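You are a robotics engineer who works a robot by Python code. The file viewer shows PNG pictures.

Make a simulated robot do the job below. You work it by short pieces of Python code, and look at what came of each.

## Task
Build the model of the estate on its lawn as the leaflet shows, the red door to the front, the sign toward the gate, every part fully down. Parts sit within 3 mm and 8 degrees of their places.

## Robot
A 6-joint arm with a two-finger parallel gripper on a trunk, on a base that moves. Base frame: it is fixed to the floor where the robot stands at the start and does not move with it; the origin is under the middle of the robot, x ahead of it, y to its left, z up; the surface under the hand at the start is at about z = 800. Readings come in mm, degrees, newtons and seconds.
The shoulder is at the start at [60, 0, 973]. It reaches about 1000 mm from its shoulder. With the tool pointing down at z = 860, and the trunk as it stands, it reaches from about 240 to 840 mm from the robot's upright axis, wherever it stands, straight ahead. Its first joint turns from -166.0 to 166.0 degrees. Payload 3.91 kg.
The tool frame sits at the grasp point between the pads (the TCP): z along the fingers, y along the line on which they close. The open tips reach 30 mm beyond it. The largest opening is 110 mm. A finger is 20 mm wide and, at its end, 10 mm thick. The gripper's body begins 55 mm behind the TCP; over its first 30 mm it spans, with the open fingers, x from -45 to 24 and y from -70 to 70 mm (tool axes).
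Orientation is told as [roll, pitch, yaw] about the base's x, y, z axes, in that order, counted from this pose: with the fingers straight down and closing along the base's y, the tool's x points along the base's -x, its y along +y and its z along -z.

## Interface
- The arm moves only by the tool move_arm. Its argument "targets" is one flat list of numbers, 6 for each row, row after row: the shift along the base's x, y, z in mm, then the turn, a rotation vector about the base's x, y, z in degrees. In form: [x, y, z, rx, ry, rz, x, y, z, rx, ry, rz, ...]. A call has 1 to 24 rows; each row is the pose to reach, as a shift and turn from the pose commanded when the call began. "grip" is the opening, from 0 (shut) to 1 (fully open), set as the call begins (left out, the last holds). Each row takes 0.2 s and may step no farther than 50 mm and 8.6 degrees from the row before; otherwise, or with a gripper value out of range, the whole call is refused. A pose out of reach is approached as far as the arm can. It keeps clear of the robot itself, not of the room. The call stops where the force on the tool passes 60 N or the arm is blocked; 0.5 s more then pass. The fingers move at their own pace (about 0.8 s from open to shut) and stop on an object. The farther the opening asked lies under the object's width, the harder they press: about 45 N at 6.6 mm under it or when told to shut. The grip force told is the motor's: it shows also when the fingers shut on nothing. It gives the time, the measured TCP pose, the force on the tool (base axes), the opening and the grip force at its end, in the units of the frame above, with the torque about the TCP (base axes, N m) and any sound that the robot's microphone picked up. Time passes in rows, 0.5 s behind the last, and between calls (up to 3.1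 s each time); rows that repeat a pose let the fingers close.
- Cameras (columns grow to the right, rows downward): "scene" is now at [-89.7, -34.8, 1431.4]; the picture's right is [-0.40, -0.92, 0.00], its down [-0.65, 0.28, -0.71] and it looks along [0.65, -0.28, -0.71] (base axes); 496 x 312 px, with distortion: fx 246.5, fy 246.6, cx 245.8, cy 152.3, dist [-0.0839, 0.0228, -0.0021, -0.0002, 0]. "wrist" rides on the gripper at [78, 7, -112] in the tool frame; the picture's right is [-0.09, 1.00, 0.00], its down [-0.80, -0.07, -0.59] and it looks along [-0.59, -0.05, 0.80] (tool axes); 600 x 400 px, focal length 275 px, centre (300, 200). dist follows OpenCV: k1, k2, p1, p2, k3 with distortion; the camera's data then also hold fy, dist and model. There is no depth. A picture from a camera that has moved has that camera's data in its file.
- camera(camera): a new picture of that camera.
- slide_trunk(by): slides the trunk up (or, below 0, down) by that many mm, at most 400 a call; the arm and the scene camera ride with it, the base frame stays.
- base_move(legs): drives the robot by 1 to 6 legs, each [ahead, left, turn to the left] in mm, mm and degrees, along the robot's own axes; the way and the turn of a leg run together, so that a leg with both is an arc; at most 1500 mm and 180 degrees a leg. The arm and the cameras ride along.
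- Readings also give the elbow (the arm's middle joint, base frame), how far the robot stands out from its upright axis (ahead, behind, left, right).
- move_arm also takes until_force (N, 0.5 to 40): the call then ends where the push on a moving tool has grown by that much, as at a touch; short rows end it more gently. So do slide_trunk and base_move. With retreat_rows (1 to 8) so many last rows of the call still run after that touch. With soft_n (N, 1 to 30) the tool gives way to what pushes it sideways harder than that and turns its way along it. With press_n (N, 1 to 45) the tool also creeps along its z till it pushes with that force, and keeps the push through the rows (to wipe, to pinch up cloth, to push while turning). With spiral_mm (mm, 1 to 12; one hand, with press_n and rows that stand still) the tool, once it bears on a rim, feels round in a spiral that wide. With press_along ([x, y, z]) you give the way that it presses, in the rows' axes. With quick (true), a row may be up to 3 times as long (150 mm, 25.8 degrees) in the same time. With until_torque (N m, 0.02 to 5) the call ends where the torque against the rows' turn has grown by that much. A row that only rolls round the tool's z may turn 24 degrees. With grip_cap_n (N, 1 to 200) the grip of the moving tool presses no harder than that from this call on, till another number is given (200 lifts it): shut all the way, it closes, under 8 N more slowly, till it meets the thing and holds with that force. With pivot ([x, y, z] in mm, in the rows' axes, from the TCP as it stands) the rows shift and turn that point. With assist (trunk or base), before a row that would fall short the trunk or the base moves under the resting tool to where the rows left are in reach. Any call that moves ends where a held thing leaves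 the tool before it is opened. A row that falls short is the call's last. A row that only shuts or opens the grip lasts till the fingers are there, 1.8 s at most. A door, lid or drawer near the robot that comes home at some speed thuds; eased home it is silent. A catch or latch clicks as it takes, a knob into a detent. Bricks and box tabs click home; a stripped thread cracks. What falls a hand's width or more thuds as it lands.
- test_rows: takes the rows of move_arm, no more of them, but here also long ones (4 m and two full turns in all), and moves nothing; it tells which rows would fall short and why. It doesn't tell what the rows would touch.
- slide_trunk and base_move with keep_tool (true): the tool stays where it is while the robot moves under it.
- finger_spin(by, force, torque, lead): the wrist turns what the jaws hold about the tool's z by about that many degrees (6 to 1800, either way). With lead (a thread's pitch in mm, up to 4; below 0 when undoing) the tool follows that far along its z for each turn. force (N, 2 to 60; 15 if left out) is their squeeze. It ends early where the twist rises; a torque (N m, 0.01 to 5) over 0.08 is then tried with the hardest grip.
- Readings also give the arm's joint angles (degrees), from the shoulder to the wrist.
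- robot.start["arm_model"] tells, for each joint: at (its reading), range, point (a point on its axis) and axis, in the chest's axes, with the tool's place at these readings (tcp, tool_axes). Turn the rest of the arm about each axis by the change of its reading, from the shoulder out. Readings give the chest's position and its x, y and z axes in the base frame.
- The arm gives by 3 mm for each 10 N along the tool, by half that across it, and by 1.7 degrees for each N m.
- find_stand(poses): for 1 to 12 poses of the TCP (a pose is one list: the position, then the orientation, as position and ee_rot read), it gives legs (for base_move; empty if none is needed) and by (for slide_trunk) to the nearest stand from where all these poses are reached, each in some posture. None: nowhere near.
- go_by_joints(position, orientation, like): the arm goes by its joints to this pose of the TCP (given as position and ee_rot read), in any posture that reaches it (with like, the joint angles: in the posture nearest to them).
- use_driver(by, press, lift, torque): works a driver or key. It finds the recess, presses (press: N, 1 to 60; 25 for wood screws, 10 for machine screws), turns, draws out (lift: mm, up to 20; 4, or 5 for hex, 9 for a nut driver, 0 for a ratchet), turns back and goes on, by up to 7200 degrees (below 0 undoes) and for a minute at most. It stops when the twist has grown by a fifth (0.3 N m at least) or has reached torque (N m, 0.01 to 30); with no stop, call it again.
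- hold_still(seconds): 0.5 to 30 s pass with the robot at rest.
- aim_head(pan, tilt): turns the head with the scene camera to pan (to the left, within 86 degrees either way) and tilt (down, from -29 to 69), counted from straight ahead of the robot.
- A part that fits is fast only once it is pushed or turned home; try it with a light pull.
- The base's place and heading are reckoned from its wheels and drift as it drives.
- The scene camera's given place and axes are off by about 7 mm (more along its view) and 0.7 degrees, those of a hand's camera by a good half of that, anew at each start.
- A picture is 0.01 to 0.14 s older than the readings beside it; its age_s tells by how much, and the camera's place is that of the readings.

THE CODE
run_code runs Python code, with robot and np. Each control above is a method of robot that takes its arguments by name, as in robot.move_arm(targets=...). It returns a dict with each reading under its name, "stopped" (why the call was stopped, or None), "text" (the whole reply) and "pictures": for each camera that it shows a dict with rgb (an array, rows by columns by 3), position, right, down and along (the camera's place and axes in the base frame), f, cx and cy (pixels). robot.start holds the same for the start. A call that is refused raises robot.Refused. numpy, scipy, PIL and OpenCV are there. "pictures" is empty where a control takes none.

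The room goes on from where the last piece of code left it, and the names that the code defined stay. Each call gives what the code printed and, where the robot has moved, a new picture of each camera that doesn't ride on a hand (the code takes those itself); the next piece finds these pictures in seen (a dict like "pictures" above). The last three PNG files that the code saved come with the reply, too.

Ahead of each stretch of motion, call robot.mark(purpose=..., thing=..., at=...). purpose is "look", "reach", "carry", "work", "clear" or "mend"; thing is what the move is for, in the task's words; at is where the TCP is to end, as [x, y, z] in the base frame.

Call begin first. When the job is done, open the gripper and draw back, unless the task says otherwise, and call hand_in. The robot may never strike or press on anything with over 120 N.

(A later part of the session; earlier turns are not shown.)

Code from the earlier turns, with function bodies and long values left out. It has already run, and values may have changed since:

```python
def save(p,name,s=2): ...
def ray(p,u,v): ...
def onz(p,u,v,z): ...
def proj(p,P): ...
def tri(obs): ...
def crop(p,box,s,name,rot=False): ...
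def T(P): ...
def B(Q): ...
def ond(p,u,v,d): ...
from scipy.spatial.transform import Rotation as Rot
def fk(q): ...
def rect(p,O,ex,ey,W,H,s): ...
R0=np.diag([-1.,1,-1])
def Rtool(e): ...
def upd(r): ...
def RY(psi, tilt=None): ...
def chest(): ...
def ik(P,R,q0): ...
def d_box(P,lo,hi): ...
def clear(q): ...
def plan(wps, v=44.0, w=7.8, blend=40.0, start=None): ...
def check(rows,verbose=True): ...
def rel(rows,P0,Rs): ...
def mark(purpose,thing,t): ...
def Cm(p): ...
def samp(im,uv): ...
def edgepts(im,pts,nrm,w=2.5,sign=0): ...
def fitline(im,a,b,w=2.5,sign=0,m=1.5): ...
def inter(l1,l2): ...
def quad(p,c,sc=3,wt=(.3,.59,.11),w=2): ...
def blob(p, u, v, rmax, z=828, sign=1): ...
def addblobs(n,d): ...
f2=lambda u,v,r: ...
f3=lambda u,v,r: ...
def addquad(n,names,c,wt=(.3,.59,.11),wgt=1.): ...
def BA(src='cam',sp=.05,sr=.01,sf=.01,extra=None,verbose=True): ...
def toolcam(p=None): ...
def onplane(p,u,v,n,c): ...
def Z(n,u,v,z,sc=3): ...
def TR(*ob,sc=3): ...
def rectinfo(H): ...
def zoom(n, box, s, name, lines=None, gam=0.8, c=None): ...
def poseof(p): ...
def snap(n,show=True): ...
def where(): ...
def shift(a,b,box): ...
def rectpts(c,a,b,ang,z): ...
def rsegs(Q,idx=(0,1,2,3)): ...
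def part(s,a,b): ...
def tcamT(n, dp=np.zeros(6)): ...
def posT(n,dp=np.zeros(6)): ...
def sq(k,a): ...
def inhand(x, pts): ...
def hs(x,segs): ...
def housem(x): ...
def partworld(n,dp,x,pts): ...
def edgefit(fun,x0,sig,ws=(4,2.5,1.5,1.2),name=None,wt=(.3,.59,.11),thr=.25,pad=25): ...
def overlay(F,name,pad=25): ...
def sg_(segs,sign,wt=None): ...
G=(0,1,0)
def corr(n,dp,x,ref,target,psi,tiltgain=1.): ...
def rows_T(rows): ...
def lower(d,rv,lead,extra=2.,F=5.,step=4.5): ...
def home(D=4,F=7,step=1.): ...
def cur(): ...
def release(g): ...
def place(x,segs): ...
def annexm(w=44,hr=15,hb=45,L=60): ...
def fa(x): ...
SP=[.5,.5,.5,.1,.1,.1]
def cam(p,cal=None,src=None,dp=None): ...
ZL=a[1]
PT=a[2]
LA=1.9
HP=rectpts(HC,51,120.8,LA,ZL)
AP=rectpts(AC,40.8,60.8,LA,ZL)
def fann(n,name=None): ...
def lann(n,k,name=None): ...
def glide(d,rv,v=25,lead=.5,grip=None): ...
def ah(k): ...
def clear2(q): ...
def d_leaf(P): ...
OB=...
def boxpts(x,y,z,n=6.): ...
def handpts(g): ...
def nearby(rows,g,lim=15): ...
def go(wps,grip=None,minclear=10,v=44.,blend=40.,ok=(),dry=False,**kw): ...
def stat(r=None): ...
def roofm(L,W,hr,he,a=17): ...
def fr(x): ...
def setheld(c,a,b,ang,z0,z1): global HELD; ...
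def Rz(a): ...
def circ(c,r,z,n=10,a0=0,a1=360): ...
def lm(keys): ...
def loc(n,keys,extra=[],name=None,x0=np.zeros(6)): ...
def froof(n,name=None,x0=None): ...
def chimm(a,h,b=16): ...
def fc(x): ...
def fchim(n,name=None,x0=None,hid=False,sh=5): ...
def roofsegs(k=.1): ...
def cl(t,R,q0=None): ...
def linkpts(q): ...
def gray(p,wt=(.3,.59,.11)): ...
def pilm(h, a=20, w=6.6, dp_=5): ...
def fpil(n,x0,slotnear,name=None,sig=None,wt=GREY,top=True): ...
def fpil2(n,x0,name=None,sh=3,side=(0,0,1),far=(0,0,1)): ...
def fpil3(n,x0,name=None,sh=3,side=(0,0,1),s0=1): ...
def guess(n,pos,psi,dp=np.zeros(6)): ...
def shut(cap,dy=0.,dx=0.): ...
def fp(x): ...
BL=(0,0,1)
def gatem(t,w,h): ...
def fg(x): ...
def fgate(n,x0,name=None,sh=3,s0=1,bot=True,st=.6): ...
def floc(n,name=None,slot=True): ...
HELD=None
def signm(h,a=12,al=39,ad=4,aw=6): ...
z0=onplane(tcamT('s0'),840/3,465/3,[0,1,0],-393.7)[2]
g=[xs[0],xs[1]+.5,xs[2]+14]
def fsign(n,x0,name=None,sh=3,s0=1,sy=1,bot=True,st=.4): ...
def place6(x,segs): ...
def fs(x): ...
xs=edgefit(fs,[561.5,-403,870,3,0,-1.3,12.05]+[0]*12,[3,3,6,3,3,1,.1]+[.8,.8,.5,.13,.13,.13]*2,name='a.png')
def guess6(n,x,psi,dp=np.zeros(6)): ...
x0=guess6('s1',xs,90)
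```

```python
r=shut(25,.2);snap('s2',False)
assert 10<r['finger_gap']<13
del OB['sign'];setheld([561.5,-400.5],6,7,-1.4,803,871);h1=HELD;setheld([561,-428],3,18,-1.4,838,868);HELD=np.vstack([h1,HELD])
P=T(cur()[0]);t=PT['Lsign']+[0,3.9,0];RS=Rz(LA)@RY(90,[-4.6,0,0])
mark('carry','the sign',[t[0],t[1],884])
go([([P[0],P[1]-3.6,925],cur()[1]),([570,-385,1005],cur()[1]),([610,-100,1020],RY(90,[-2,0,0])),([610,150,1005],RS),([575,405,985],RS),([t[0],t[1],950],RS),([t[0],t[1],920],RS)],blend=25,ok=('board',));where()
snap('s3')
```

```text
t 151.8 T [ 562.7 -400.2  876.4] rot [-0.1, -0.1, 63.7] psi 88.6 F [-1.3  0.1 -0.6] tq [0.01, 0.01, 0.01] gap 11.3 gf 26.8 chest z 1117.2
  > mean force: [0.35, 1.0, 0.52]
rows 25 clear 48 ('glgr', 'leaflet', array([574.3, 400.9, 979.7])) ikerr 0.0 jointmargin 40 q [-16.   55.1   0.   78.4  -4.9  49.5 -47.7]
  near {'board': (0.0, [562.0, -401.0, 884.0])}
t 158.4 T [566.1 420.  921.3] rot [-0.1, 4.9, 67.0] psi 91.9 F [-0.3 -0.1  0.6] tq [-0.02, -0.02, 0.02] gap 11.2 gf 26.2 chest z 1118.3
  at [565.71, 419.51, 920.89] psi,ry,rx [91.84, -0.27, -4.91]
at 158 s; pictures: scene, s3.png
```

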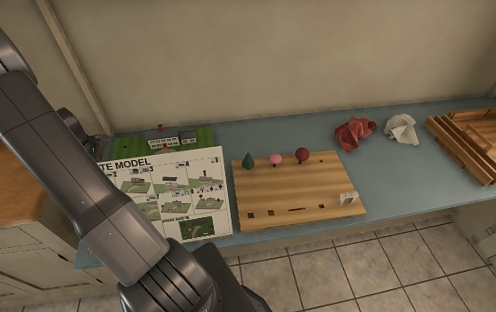

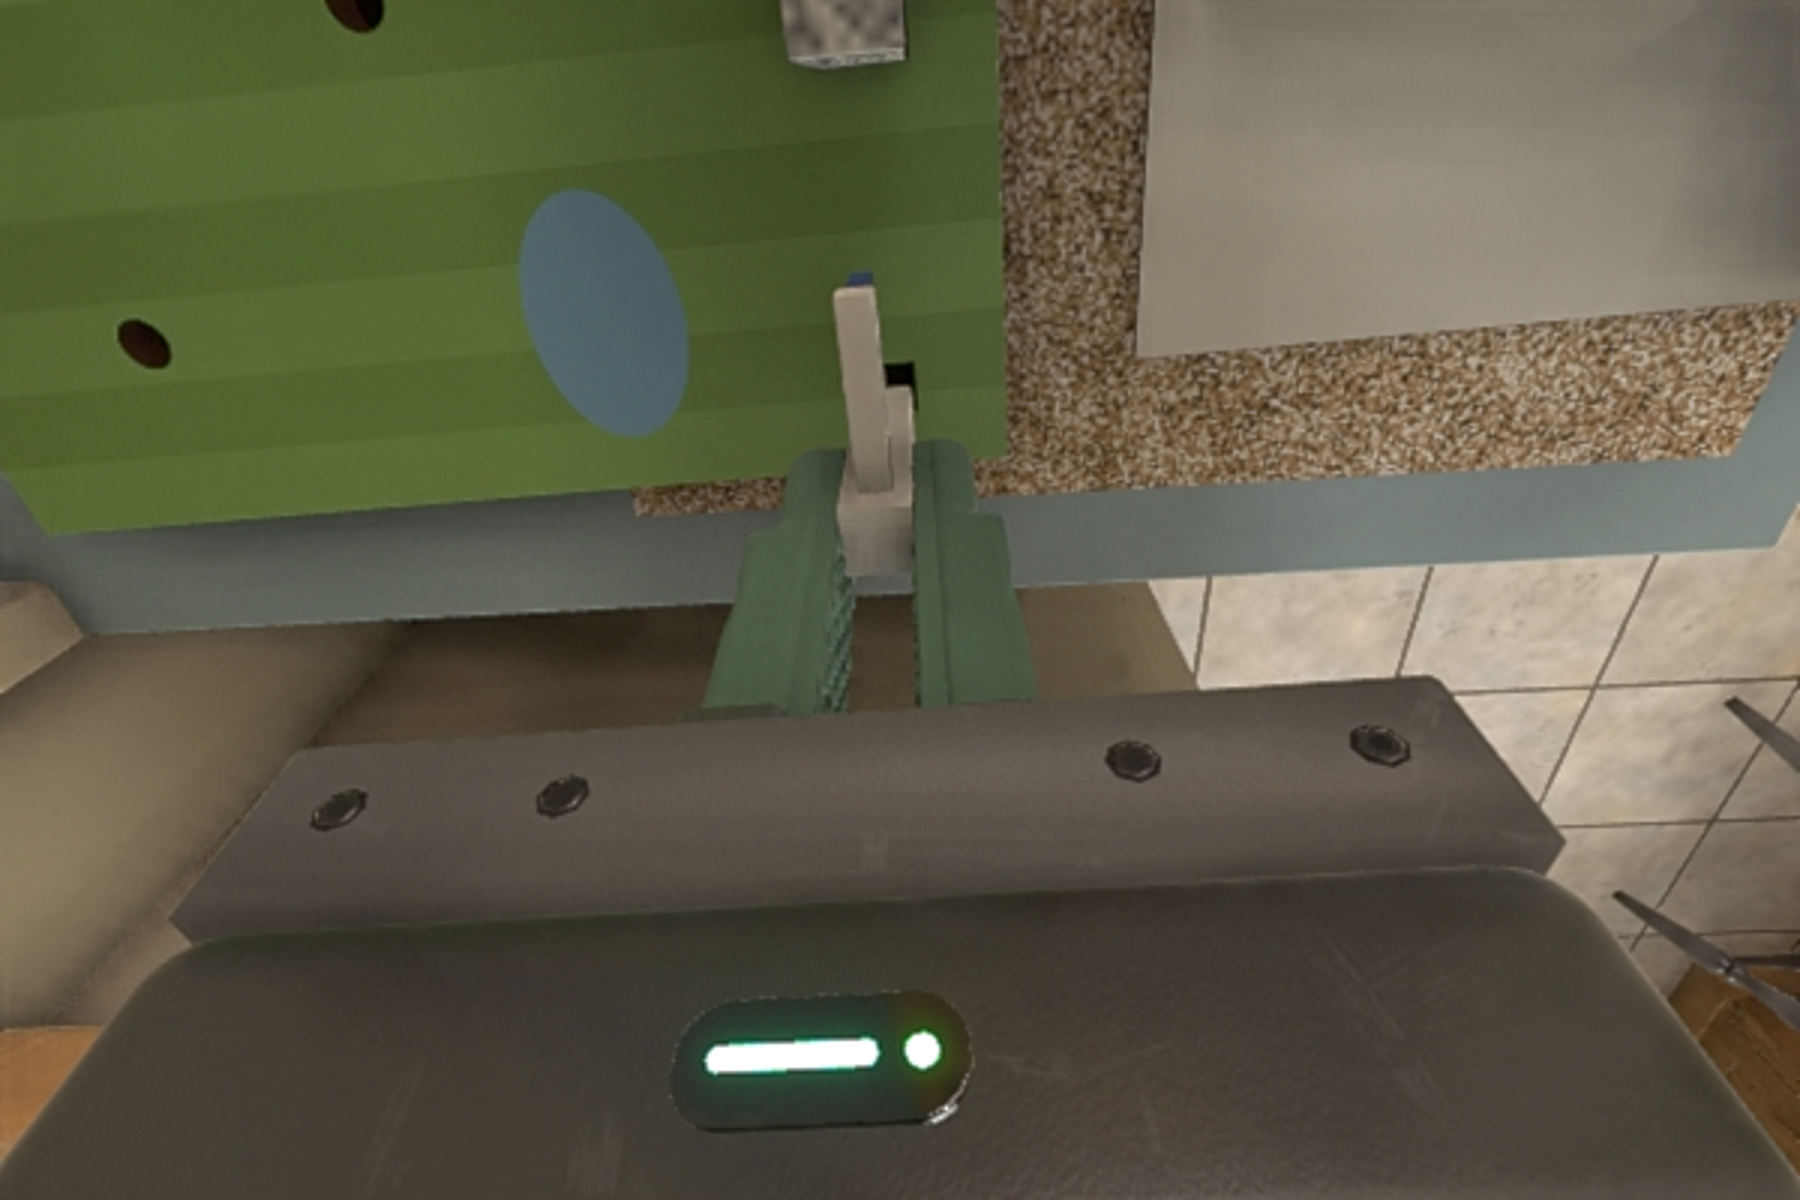

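```python
print(shift('s2','s3',(820,260,890,310)),shift('s1','s2',(820,260,890,310)))
def fsign(n,x0,name=None,sh=.5,bot=True):
    def m(x):
        a=signm(x[6],12.1);S=sg_([a['top'][1],a['top'][2],part(a['v'][0][::-1],0,.15)]+([part(a['bot'][3],.55,1)] if bot else []),1,(1,0,0))+sg_([a['top'][3]],-1,BL)
        return place([0,0,0,-90],S)
    return edgefit(lambda x:[(toolcam(n),hs(x,m(x)))],x0,[.8,.2,.4,.3,.7,.3,sh],name=name,ws=(2.5,2,1.5,1.2))
xs3=fsign('s3',[-4.3,.2,-4.8,.2,-4.6,0,66.4],'a.png')
S=lm(['Lsign'])
dp=loc('s3',['Lmaple'],[part(S[3],.45,1),part(S[0],0,.5)]+sg_(circ(PT['Lcherry'],6.2,ZL,5,10,170),-1,G))
overlay([(tcamT('s3',dp),S)],'b.png',15)
d,rv=corr('s3',dp,xs3,[0,0,-xs3[6]],[*PT['Lsign'][:2],813.3],LA+90,.5)
```

```text
[-0.1 -0.5] [-0.8 -2.5]
fit [-5.5, 0.26, -4.96, 0.28, -5.24, 0.01, 66.35] 
  sd [0.25, 0.11, 0.36, 0.18, 0.21, 0.29, 0.49] 
  res [-0.1, 0.0, -0.1, -0.0, -0.2]
fit [0.08, 0.46, -0.66, 0.05, 0.03, -0.06] 
  sd [0.19, 0.24, 0.32, 0.11, 0.08, 0.05] 
  res [-0.0, -0.1, -0.2, -0.0, 0.0, -0.0, -0.1, 0.0, -0.1, 0.1, -0.0, -0.1, -0.0, 0.1, 0.0, -0.1, -0.0]
part at [565.49, 414.5, 849.41] shift [-0.56, 2.21, -36.13] turn [-0.19, -0.11, 0.11]
at 158 s; pictures: a.png, b.png
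```

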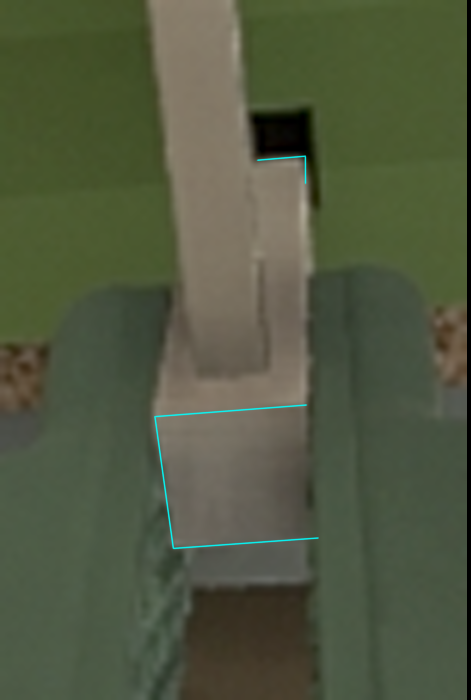

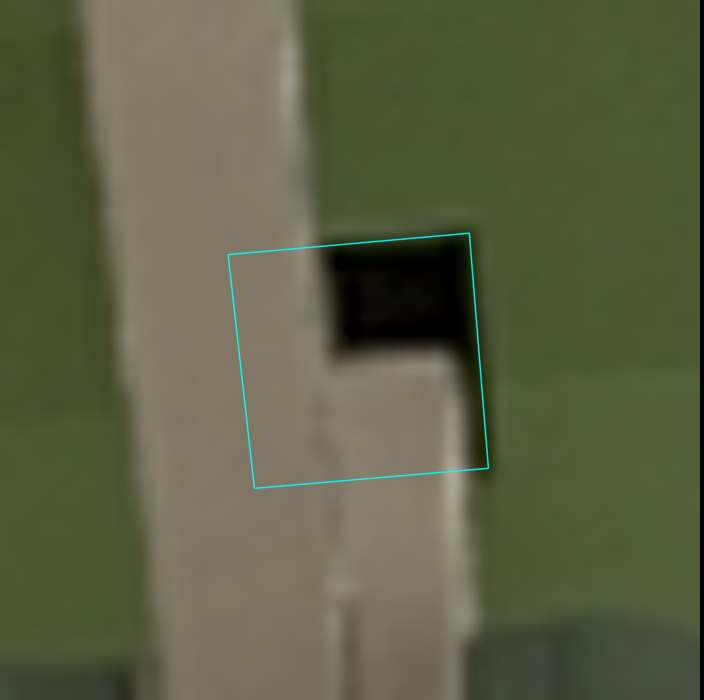

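```python
r=lower(d,rv,12,extra=8,F=5,step=3.6);snap('s4')
```

```text
t 161.4 T [565.6 422.  885.2] rot [-0.1, 4.9, 67.0] psi 91.9 F [-0.3  0.3 -0.1] tq [-0.03, -0.01, 0.01] gap 11.2 gf 26.6 chest z 1118.2
  > stopped in row 13: the force on the tool changed by as much as was asked; the commanded pose now lies on the row's line, as far along as the tool got
  at [565.28, 422.17, 884.61] psi,ry,rx [91.81, -0.28, -4.89]
at 161 s; pictures: scene, s4.png
```

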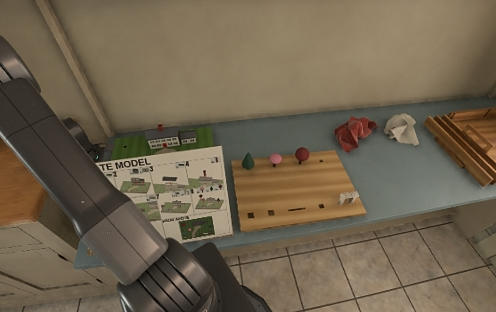

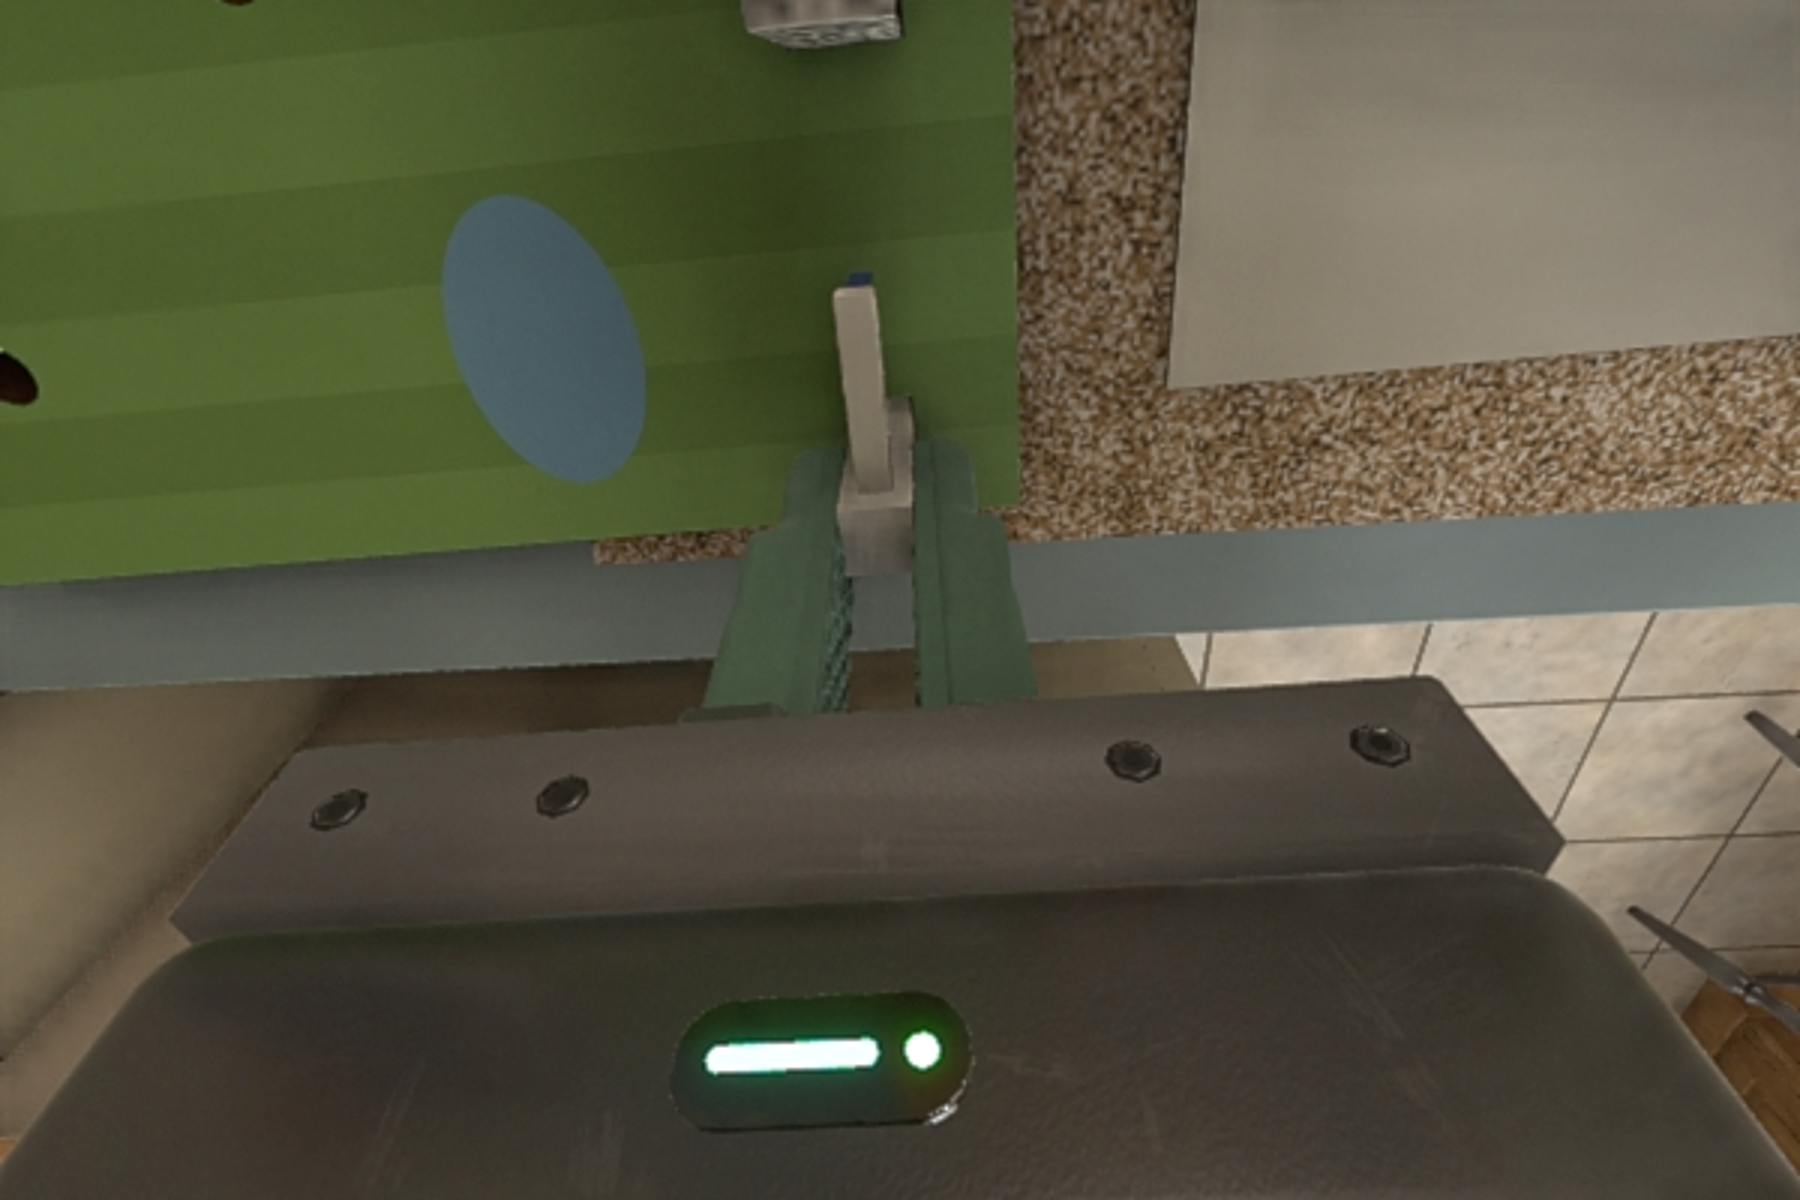

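```python
HELD=None
mark('clear','the sign',[565,422,950])
release(38);snap('s5',False)
x5=fsign('s5',list(xs3[:6])+[55.5],'a.png',1)
print(shift('s4','s5',(820,240,890,330)))
print('arch',TR(('b2',765,264),('c0',655,474),('s0',1618,420)),TR(('b2',564,261),('c0',451,489),('s0',1722,178)),Z('s0',1560,180,815.5),Z('s0',1505,335,815.5),Z('c0',650,336,815.5),Z('c0',685,333,815.5),Z('c0',511,345,815.5),Z('c0',546,343,815.5))
OB['sign']=(565.7,399,6,24,LA,880)
mark('reach','the arch',[360,-414,880])
go([([565.3,422,950],RS),([600,250,995],RY(91)),([570,-170,1005],RY(89.5)),([385,-400,975],RY(88.6)),([360,-414,925],RY(88.6))],blend=35);where()
snap('a0')
```

```text
t 162.2 T [565.1 421.9 885.5] rot [-0.1, 4.9, 67.0] psi 91.9 F [0.6 0.1 0.3] tq [0.02, 0.01, 0.02] gap 38.2 gf 0.1 chest z 1118.3
  > mean force: [-0.21, -0.01, 0.38]
fit [-5.86, 0.06, -4.91, 0.09, -4.63, 0.05, 55.86] 
  sd [0.56, 0.15, 0.39, 0.2, 0.55, 0.3, 0.95] 
  res [-0.8, 0.1, -0.1, 4.2]
[ -2. -12.]
arch (array([ 371.9, -388.6,  869.8]), [0.1, 0.6, 0.8]) (array([ 371.3, -441.7,  868.7]), [0.4, 0.7, 0.4]) [ 367.6 -431.4  815.5] [ 368.7 -389.8  815.5] [ 354.2 -398.6  815.5] [ 354.4 -388.2  815.5] [ 352.9 -439.9  815.5] [ 353.3 -429.5  815.5]
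rows 26 clear 38 ('glgr', 'leaflet', array([ 580.2,  -26.9, 1001.6])) ikerr 0.0 jointmargin 25 q [  83.4   58.     0.    69.6    0.1   52.5 -147.1]
  near {'sign': (13.0, [565.0, 422.0, 893.0])}
t 168.8 T [ 358.9 -414.5  923.7] rot [0.2, 0.1, 64.0] psi 88.9 F [-0.2  0.9 -0.8] tq [-0.02, -0.03, 0.02] gap 38.2 gf 0.1 chest z 1118.6
  at [358.28, -414.58, 923.7] psi,ry,rx [88.87, 0.18, -0.08]
at 169 s; pictures: scene, a.png, a0.png
```

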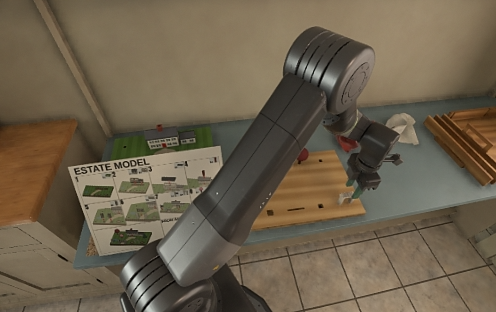

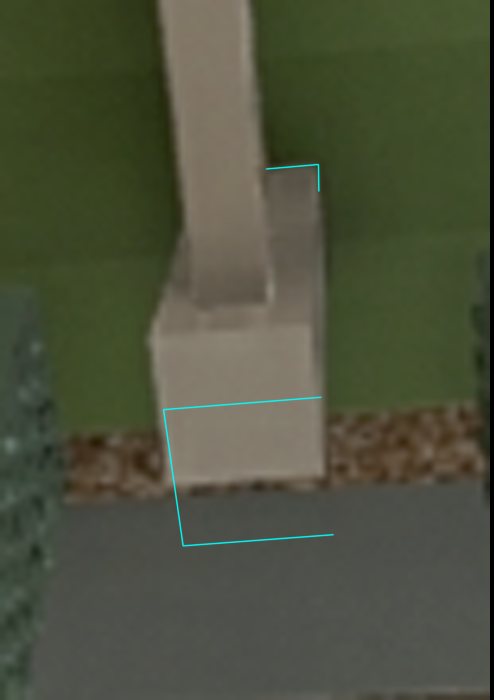

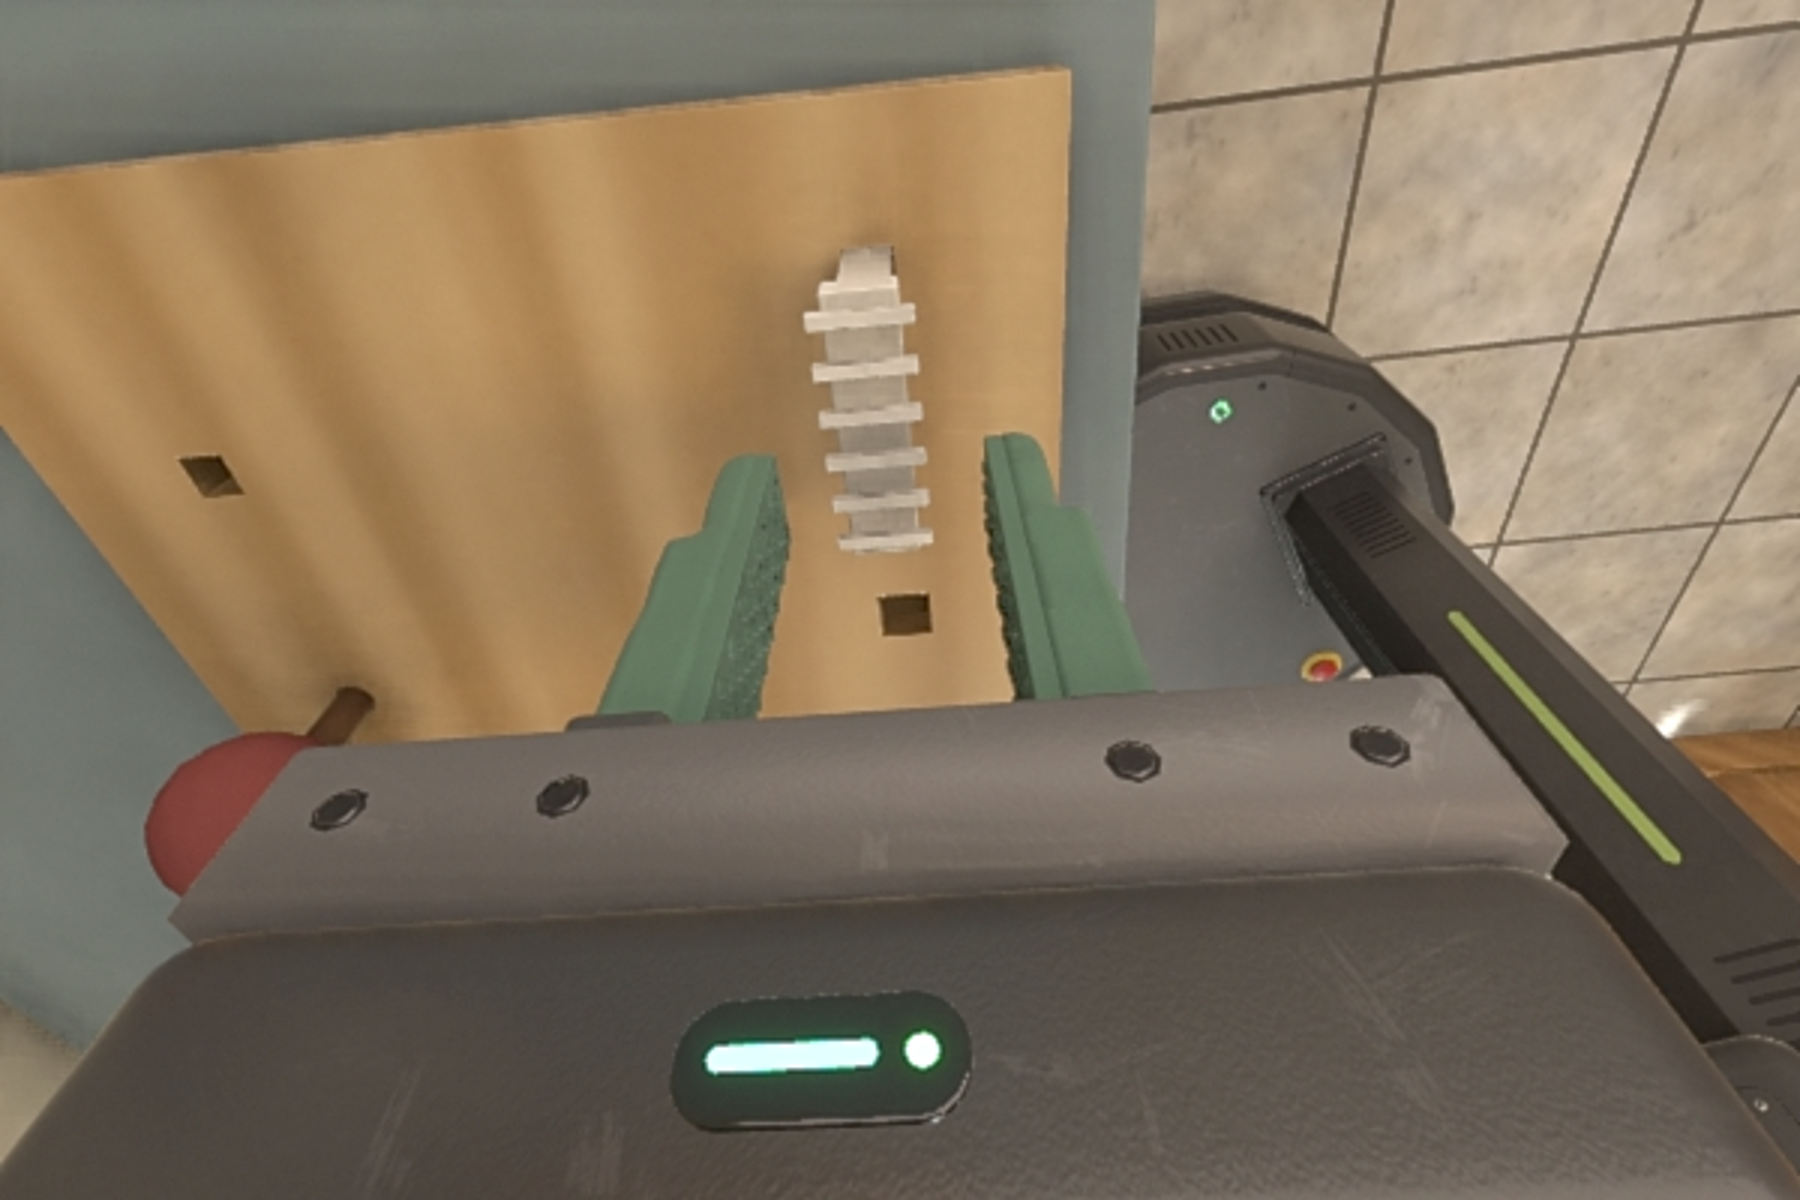

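```python
def fsign(n,x0,name=None,sh=.5,bot=True,s0=.8,st=.7):
    def m(x):
        a=signm(x[6],12.1);S=sg_([a['top'][1],a['top'][2],part(a['v'][0][::-1],0,.15)]+([part(a['bot'][3],.55,1)] if bot else []),1,BL)+[a['top'][3]]
        return place([0,0,0,-90],S)
    return edgefit(lambda x:[(toolcam(n),hs(x,m(x)))],x0,[s0,.5,.3,.6,st,.3,sh],name=name,ws=(2.5,2,1.5,1.2))
x5=fsign('s5',[-10,.2,-5.2,.2,-9.5,0,55.5],'b.png',.5,s0=2,st=3)
print('sign top, rim',partworld('s5',np.zeros(6),x5,[[0,0,0],[0,0,-x5[6]],[0,0,-67.5]]))
def archm(h,L=22,p=10.6,w=3,a=12,b=10):
    sl=[rsegs(rectpts((0,(i-2.5)*p),L,w,0,0)) for i in range(6)]
    legs=[]
    for s in (-21,21):
        Q=rectpts((0,s),a,b,0,-12);Bq=rectpts((0,s),a,b,0,-h);legs.append(dict(bot=rsegs(Bq),v=[(Q[i],Bq[i]) for i in range(4)]))
    return dict(sl=sl,legs=legs)
def farch_w(x):
    m=archm(x[2]-815.5,x[6],x[7],x[8]);sl=m['sl'];l0,l1=m['legs']
    return [(tcamT('a0'),place6(x,sg_([s[0] for s in sl]+[s[2] for s in sl]+[l0['bot'][3],part(l0['v'][3],.4,1)],1,BL))),
            (tcamT('c0',x[9:15]),place6(x,sg_([s[2] for s in sl]+[l0['bot'][0],l1['bot'][0],part(l0['v'][0],.3,1),part(l1['v'][0],.3,1)],1,BL))),
            (tcamT('b2',x[15:21]),place6(x,sg_([s[2] for s in sl]+[s[3] for s in sl[1:]]+[l0['bot'][0],l1['bot'][0]],1,BL))),
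            (tcamT('s0',x[21:27]),place6(x,sg_([s[0] for s in sl[2:]]+[sl[5][1],l0['bot'][3],l1['bot'][3]],1,BL)))]
xw=edgefit(farch_w,[360.6,-414.5,869.5,0,0,-1.3,22,10.6,3]+[0]*18,[2,2,3,.5,2,1,1,.5,.3]+SP*3,ws=(3,2,1.5,1.2))
overlay(farch_w(xw)[:2],'a.png')
```

```text
fit [-11.74, -0.27, -5.15, 0.43, -10.54, 0.01, 55.51] 
  sd [0.19, 0.11, 0.29, 0.2, 0.22, 0.29, 0.5] 
  res [-0.1, -0.1, -0.0, 0.0, -0.1]
sign top, rim [[565.4 410.  880.7]
 [564.9 415.4 825.5]
 [564.8 416.6 813.6]]
fit [360.29, -414.93, 869.53, -0.17, 0.33, -1.1, 22.1, 10.44, 3.06, -0.03, -0.12, -0.14, -0.0, -0.01, 0.01, -0.14, -0.13, 0.05, -0.02, 0.01, 0.04, -0.45, -0.26, 0.2, -0.01, 0.05, 0.04] 
  sd [0.06, 0.27, 0.54, 0.24, 0.24, 0.11, 0.13, 0.07, 0.27, 0.29, 0.34, 0.43, 0.09, 0.09, 0.09, 0.24, 0.34, 0.47, 0.09, 0.09, 0.09, 0.41, 0.36, 0.44, 0.09, 0.09, 0.09] 
  res [-0.1, 0.1, 0.1, -0.4, -0.1, -0.2, -0.1, 0.1, -0.1, 0.1, 0.1, 0.1, -0.2, -1.3, -0.0, -0.0, -0.0, -0.0, -0.0, -0.0, -0.2, 0.0, -0.1, 0.1, 0.0, 0.2, 0.1, -0.2, -0.2, -0.1, 0.1, 0.1, 0.0, 0.0, -0.1, -0.1, 0.0, -0.0, 0.1, 0.1, -0.0, -0.1, -0.3, -0.0]
at 169 s; pictures: b.png, a.png
```

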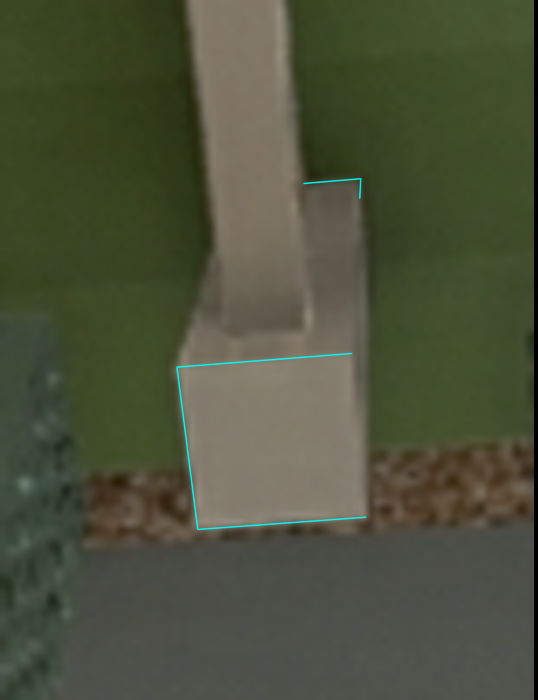

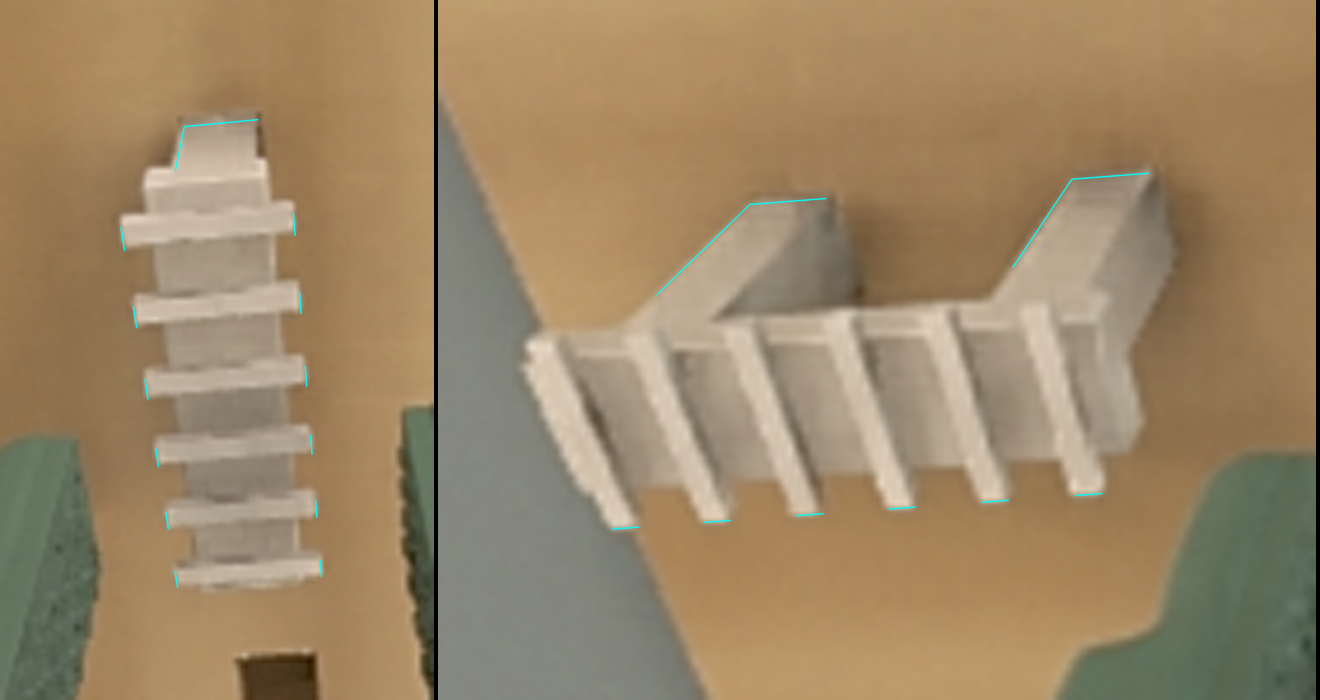

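```python
OB['arch']=(xw[0],xw[1],11,30,-1.1,870)
g=[xw[0],xw[1]+1,881.5]
go([([g[0],g[1],903],RY(88.9)),(g,RY(88.9))],v=25,blend=10);where();snap('a1',False)
def farch(n,x0,name=None,sh=.5,sy=1,st=.4,sr=.5,bot=True):
    def m(x):
        a=archm(x[6],22.1,10.44,3.06);sl=a['sl'];l0=a['legs'][0]
        S=sg_([sl[i][k] for i in (0,1,5) for k in (0,2)]+[sl[i][1] for i in range(5)]+([l0['bot'][3]] if bot else [])+[part(l0['v'][3],.3,1),part(l0['v'][0][::-1],0,.7)],1,BL)
        return place([0,0,0,-90],S)
    return edgefit(lambda x:[(toolcam(n),hs(x,m(x)))],x0,[1.,sy,.4,sr,st,.6,sh],name=name,ws=(3,2,1.5,1.2))
x0=guess6('a1',xw,90);print(np.round(x0,2))
xa1=farch('a1',x0+[54],'a.png')
assert abs(xa1[1])<2.5
r=shut(25,xa1[1]-.2);snap('a2',False)
assert 14<r['finger_gap']<23
del OB['arch'];setheld(xw,11,30,-1.1,803,870)
P=T(cur()[0]);ARC=(PT['La1']+PT['La2'])/2;t=ARC+[0,1,0]
mark('carry','the arch',[t[0],t[1],890])
go([([P[0],P[1],930],cur()[1]),([410,-350,1005],RY(89)),([560,-140,1025],RY(90.5)),([600,20,1015],RY(91.5)),([588,120,985],RY(LA+90)),([t[0],t[1],925],RY(LA+90))],blend=25,ok=('board',));where()
snap('a3')
```

```text
rows 4 clear 233 ('shel', 'shelf', array([ 360.3, -413.9,  885.9])) ikerr 0.0 jointmargin 25 q [  83.1   61.9    0.    70.1   -0.1   47.9 -147. ]
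  near {'arch': (8.0, [360.0, -414.0, 897.0])}
t 170.0 T [ 362.5 -413.4  881.1] rot [-0.3, 0.0, 63.9] psi 88.8 F [ 0.6 -0.3 -0.1] tq [-0.01, -0.01, 0.02] gap 38.2 gf 0.1 chest z 1118.6
  at [362.01, -413.16, 881.16] psi,ry,rx [88.83, -0.28, -0.01]
[ -1.8   1.7 -11.6   0.6   0.2   0.1]
fit [-2.36, 0.47, -11.73, 0.33, 0.2, -0.01, 54.0] 
  sd [0.15, 0.07, 0.25, 0.19, 0.19, 0.15, 0.46] 
  res [-0.0, 0.1, 0.2, 0.1, 0.2, 0.2, 0.0, 0.0, 0.1, -0.0, -0.1, -0.1, -0.4, -0.3]
t 172.6 T [ 360.3 -413.6  881.8] rot [-0.1, -0.3, 63.9] psi 88.8 F [0.  0.  0.9] tq [0.0, 0.03, -0.03] gap 14.9 gf 21.8 chest z 1118.6
  > mean force: [0.22, 0.12, 0.12]
rows 20 clear 46 ('glgr', 'leaflet', array([ 583.4,  -46.2, 1019.1])) ikerr 0.0 jointmargin 25 q [ 15.5  48.4   0.   92.7  -0.2  38.9 -82.3]
  near {'board': (0.0, [360.0, -413.0, 890.0])}
t 177.7 T [584.6 135.3 925.2] rot [0.0, 0.0, 66.8] psi 91.7 F [-0.1 -0.2 -0.9] tq [0.01, 0.0, 0.01] gap 14.9 gf 22.3 chest z 1117.6
  at [584.79, 135.32, 924.58] psi,ry,rx [91.79, -0.04, 0.02]
at 178 s; pictures: scene, a.png, a3.png
```

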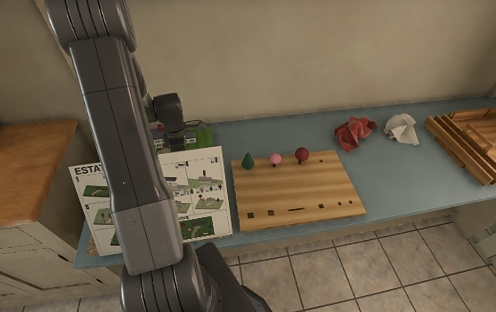

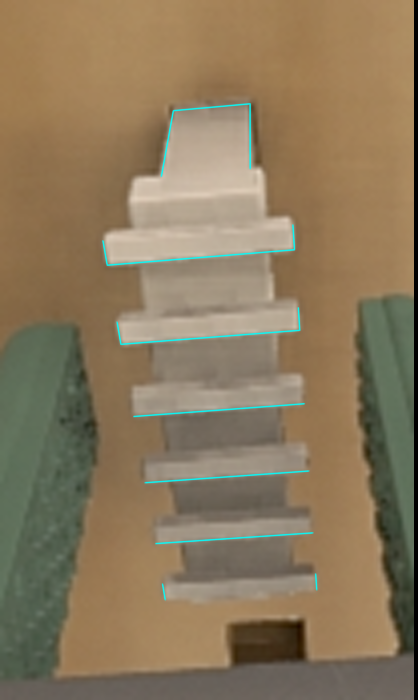

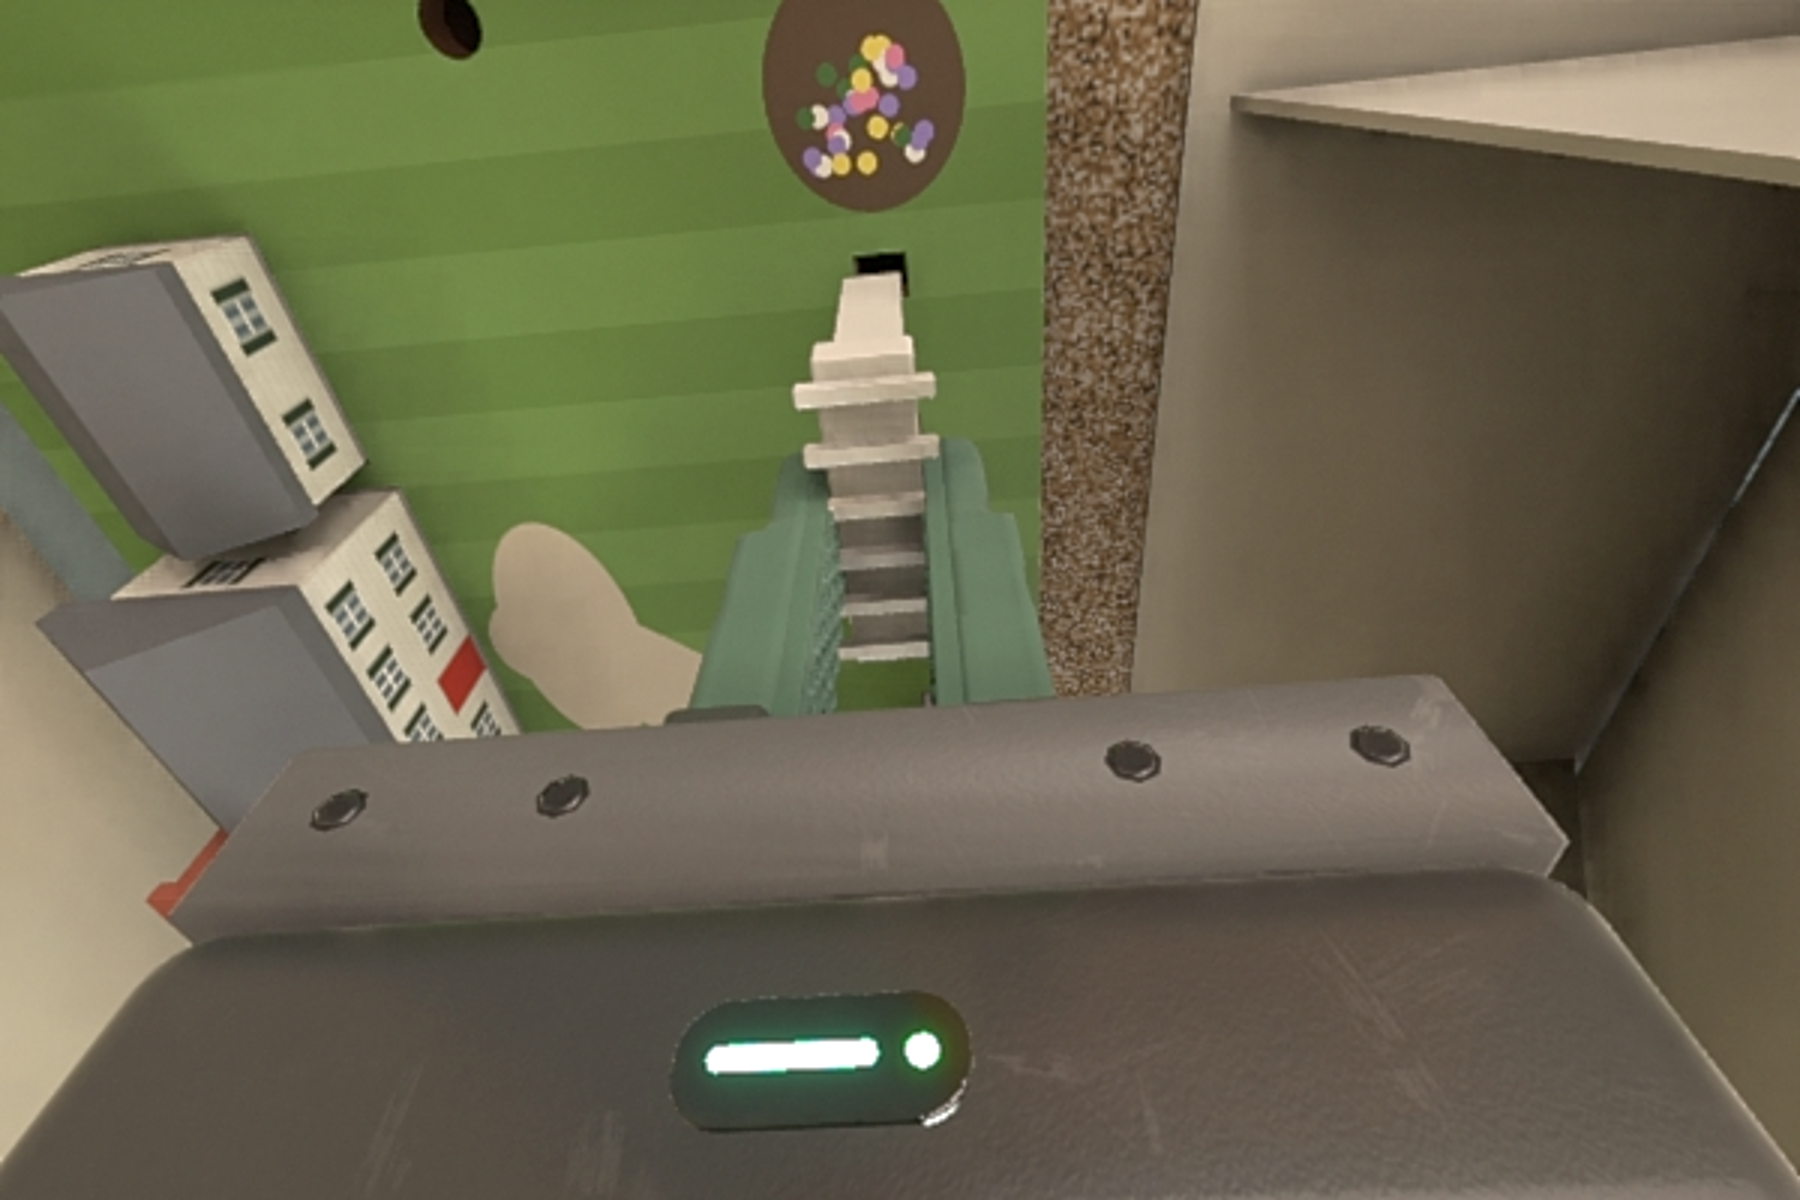

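```python
def farch(n,x0,name=None,sh=.5,sy=.3,st=.5,sr=.4,bot=True):
    def m(x):
        a=archm(x[6],22.1,10.44,3.06,12.15);sl=a['sl'];l0=a['legs'][0]
        S=sg_([sl[i][k] for i in (0,1) for k in (0,2)]+[part(sl[i][1],.2,.8) for i in range(6)]+([l0['bot'][3]] if bot else [])+[part(l0['v'][3],.3,1),part(l0['v'][0][::-1],0,.7)],1,BL)
        return place([0,0,0,-90],S)
    return edgefit(lambda x:[(toolcam(n),hs(x,m(x)))],x0,[1.,sy,.4,sr,st,.3,sh],name=name,ws=(3,2,1.5,1.2))
xa2=farch('a2',list(xa1))
xa3=farch('a3',list(xa2[:6])+[65],'a.png',.7)
S=lm(['La2'])
dp=loc('a3',[],[S[3],part(S[0],0,.9),part(S[2],.55,1)]+sg_(circ(PT['Lfir'],6.2,ZL,7,-30,210),-1,G)+sg_([part(rsegs(AP)[0],.05,.9),part(rsegs(HP)[0],.05,.6)],1,BL),'b.png')
d,rv=corr('a3',dp,xa3,[0,0,-xa3[6]],[*ARC[:2],813.3],LA+90,.5)
if np.abs(d[:2]).max()<3 and np.abs(rv).max()<1:
    r=lower(d,rv,12,extra=8,F=5,step=3.6);snap('a4')
```

```text
fit [-2.79, 0.37, -11.58, -0.37, 0.39, -0.04, 54.06] 
  sd [0.15, 0.11, 0.25, 0.17, 0.19, 0.25, 0.46] 
  res [-0.1, 0.2, 0.1, -0.0, 0.1, 0.1, -0.1, -0.1, -0.1, -1.2, -0.1, -0.3, 0.1]
fit [-2.87, 0.35, -11.36, -0.34, 0.41, -0.14, 65.09] 
  sd [0.15, 0.11, 0.26, 0.15, 0.18, 0.25, 0.63] 
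  res [-0.1, 0.1, 0.2, -0.1, 0.0, 0.0, -0.0, -0.0, -0.0, -1.2, -0.1, -0.2, -0.3]
fit [0.76, 0.16, -0.57, -0.04, 0.09, 0.03] 
  sd [0.25, 0.25, 0.35, 0.11, 0.11, 0.08] 
  res [-0.2, -0.1, 0.8, -0.1, -0.3, -0.2, -0.1, 0.0, -0.0, -0.3, 1.4, 1.5]
part at [585.63, 132.12, 847.56] shift [-1.1, 1.7, -34.25] turn [0.21, 0.15, 0.22]
t 180.6 T [584.9 137.7 890.3] rot [0.0, 0.0, 66.8] psi 91.7 F [ 0.4 -0.1  0. ] tq [0.04, 0.02, 0.01] gap 14.9 gf 21.6 chest z 1117.5
  > stopped in row 12: the force on the tool changed by as much as was asked; the commanded pose now lies on the row's line, as far along as the tool got
  at [583.83, 137.65, 890.55] psi,ry,rx [91.73, 0.02, -0.0]
at 181 s; pictures: scene, a.png, b.png, a4.png
```

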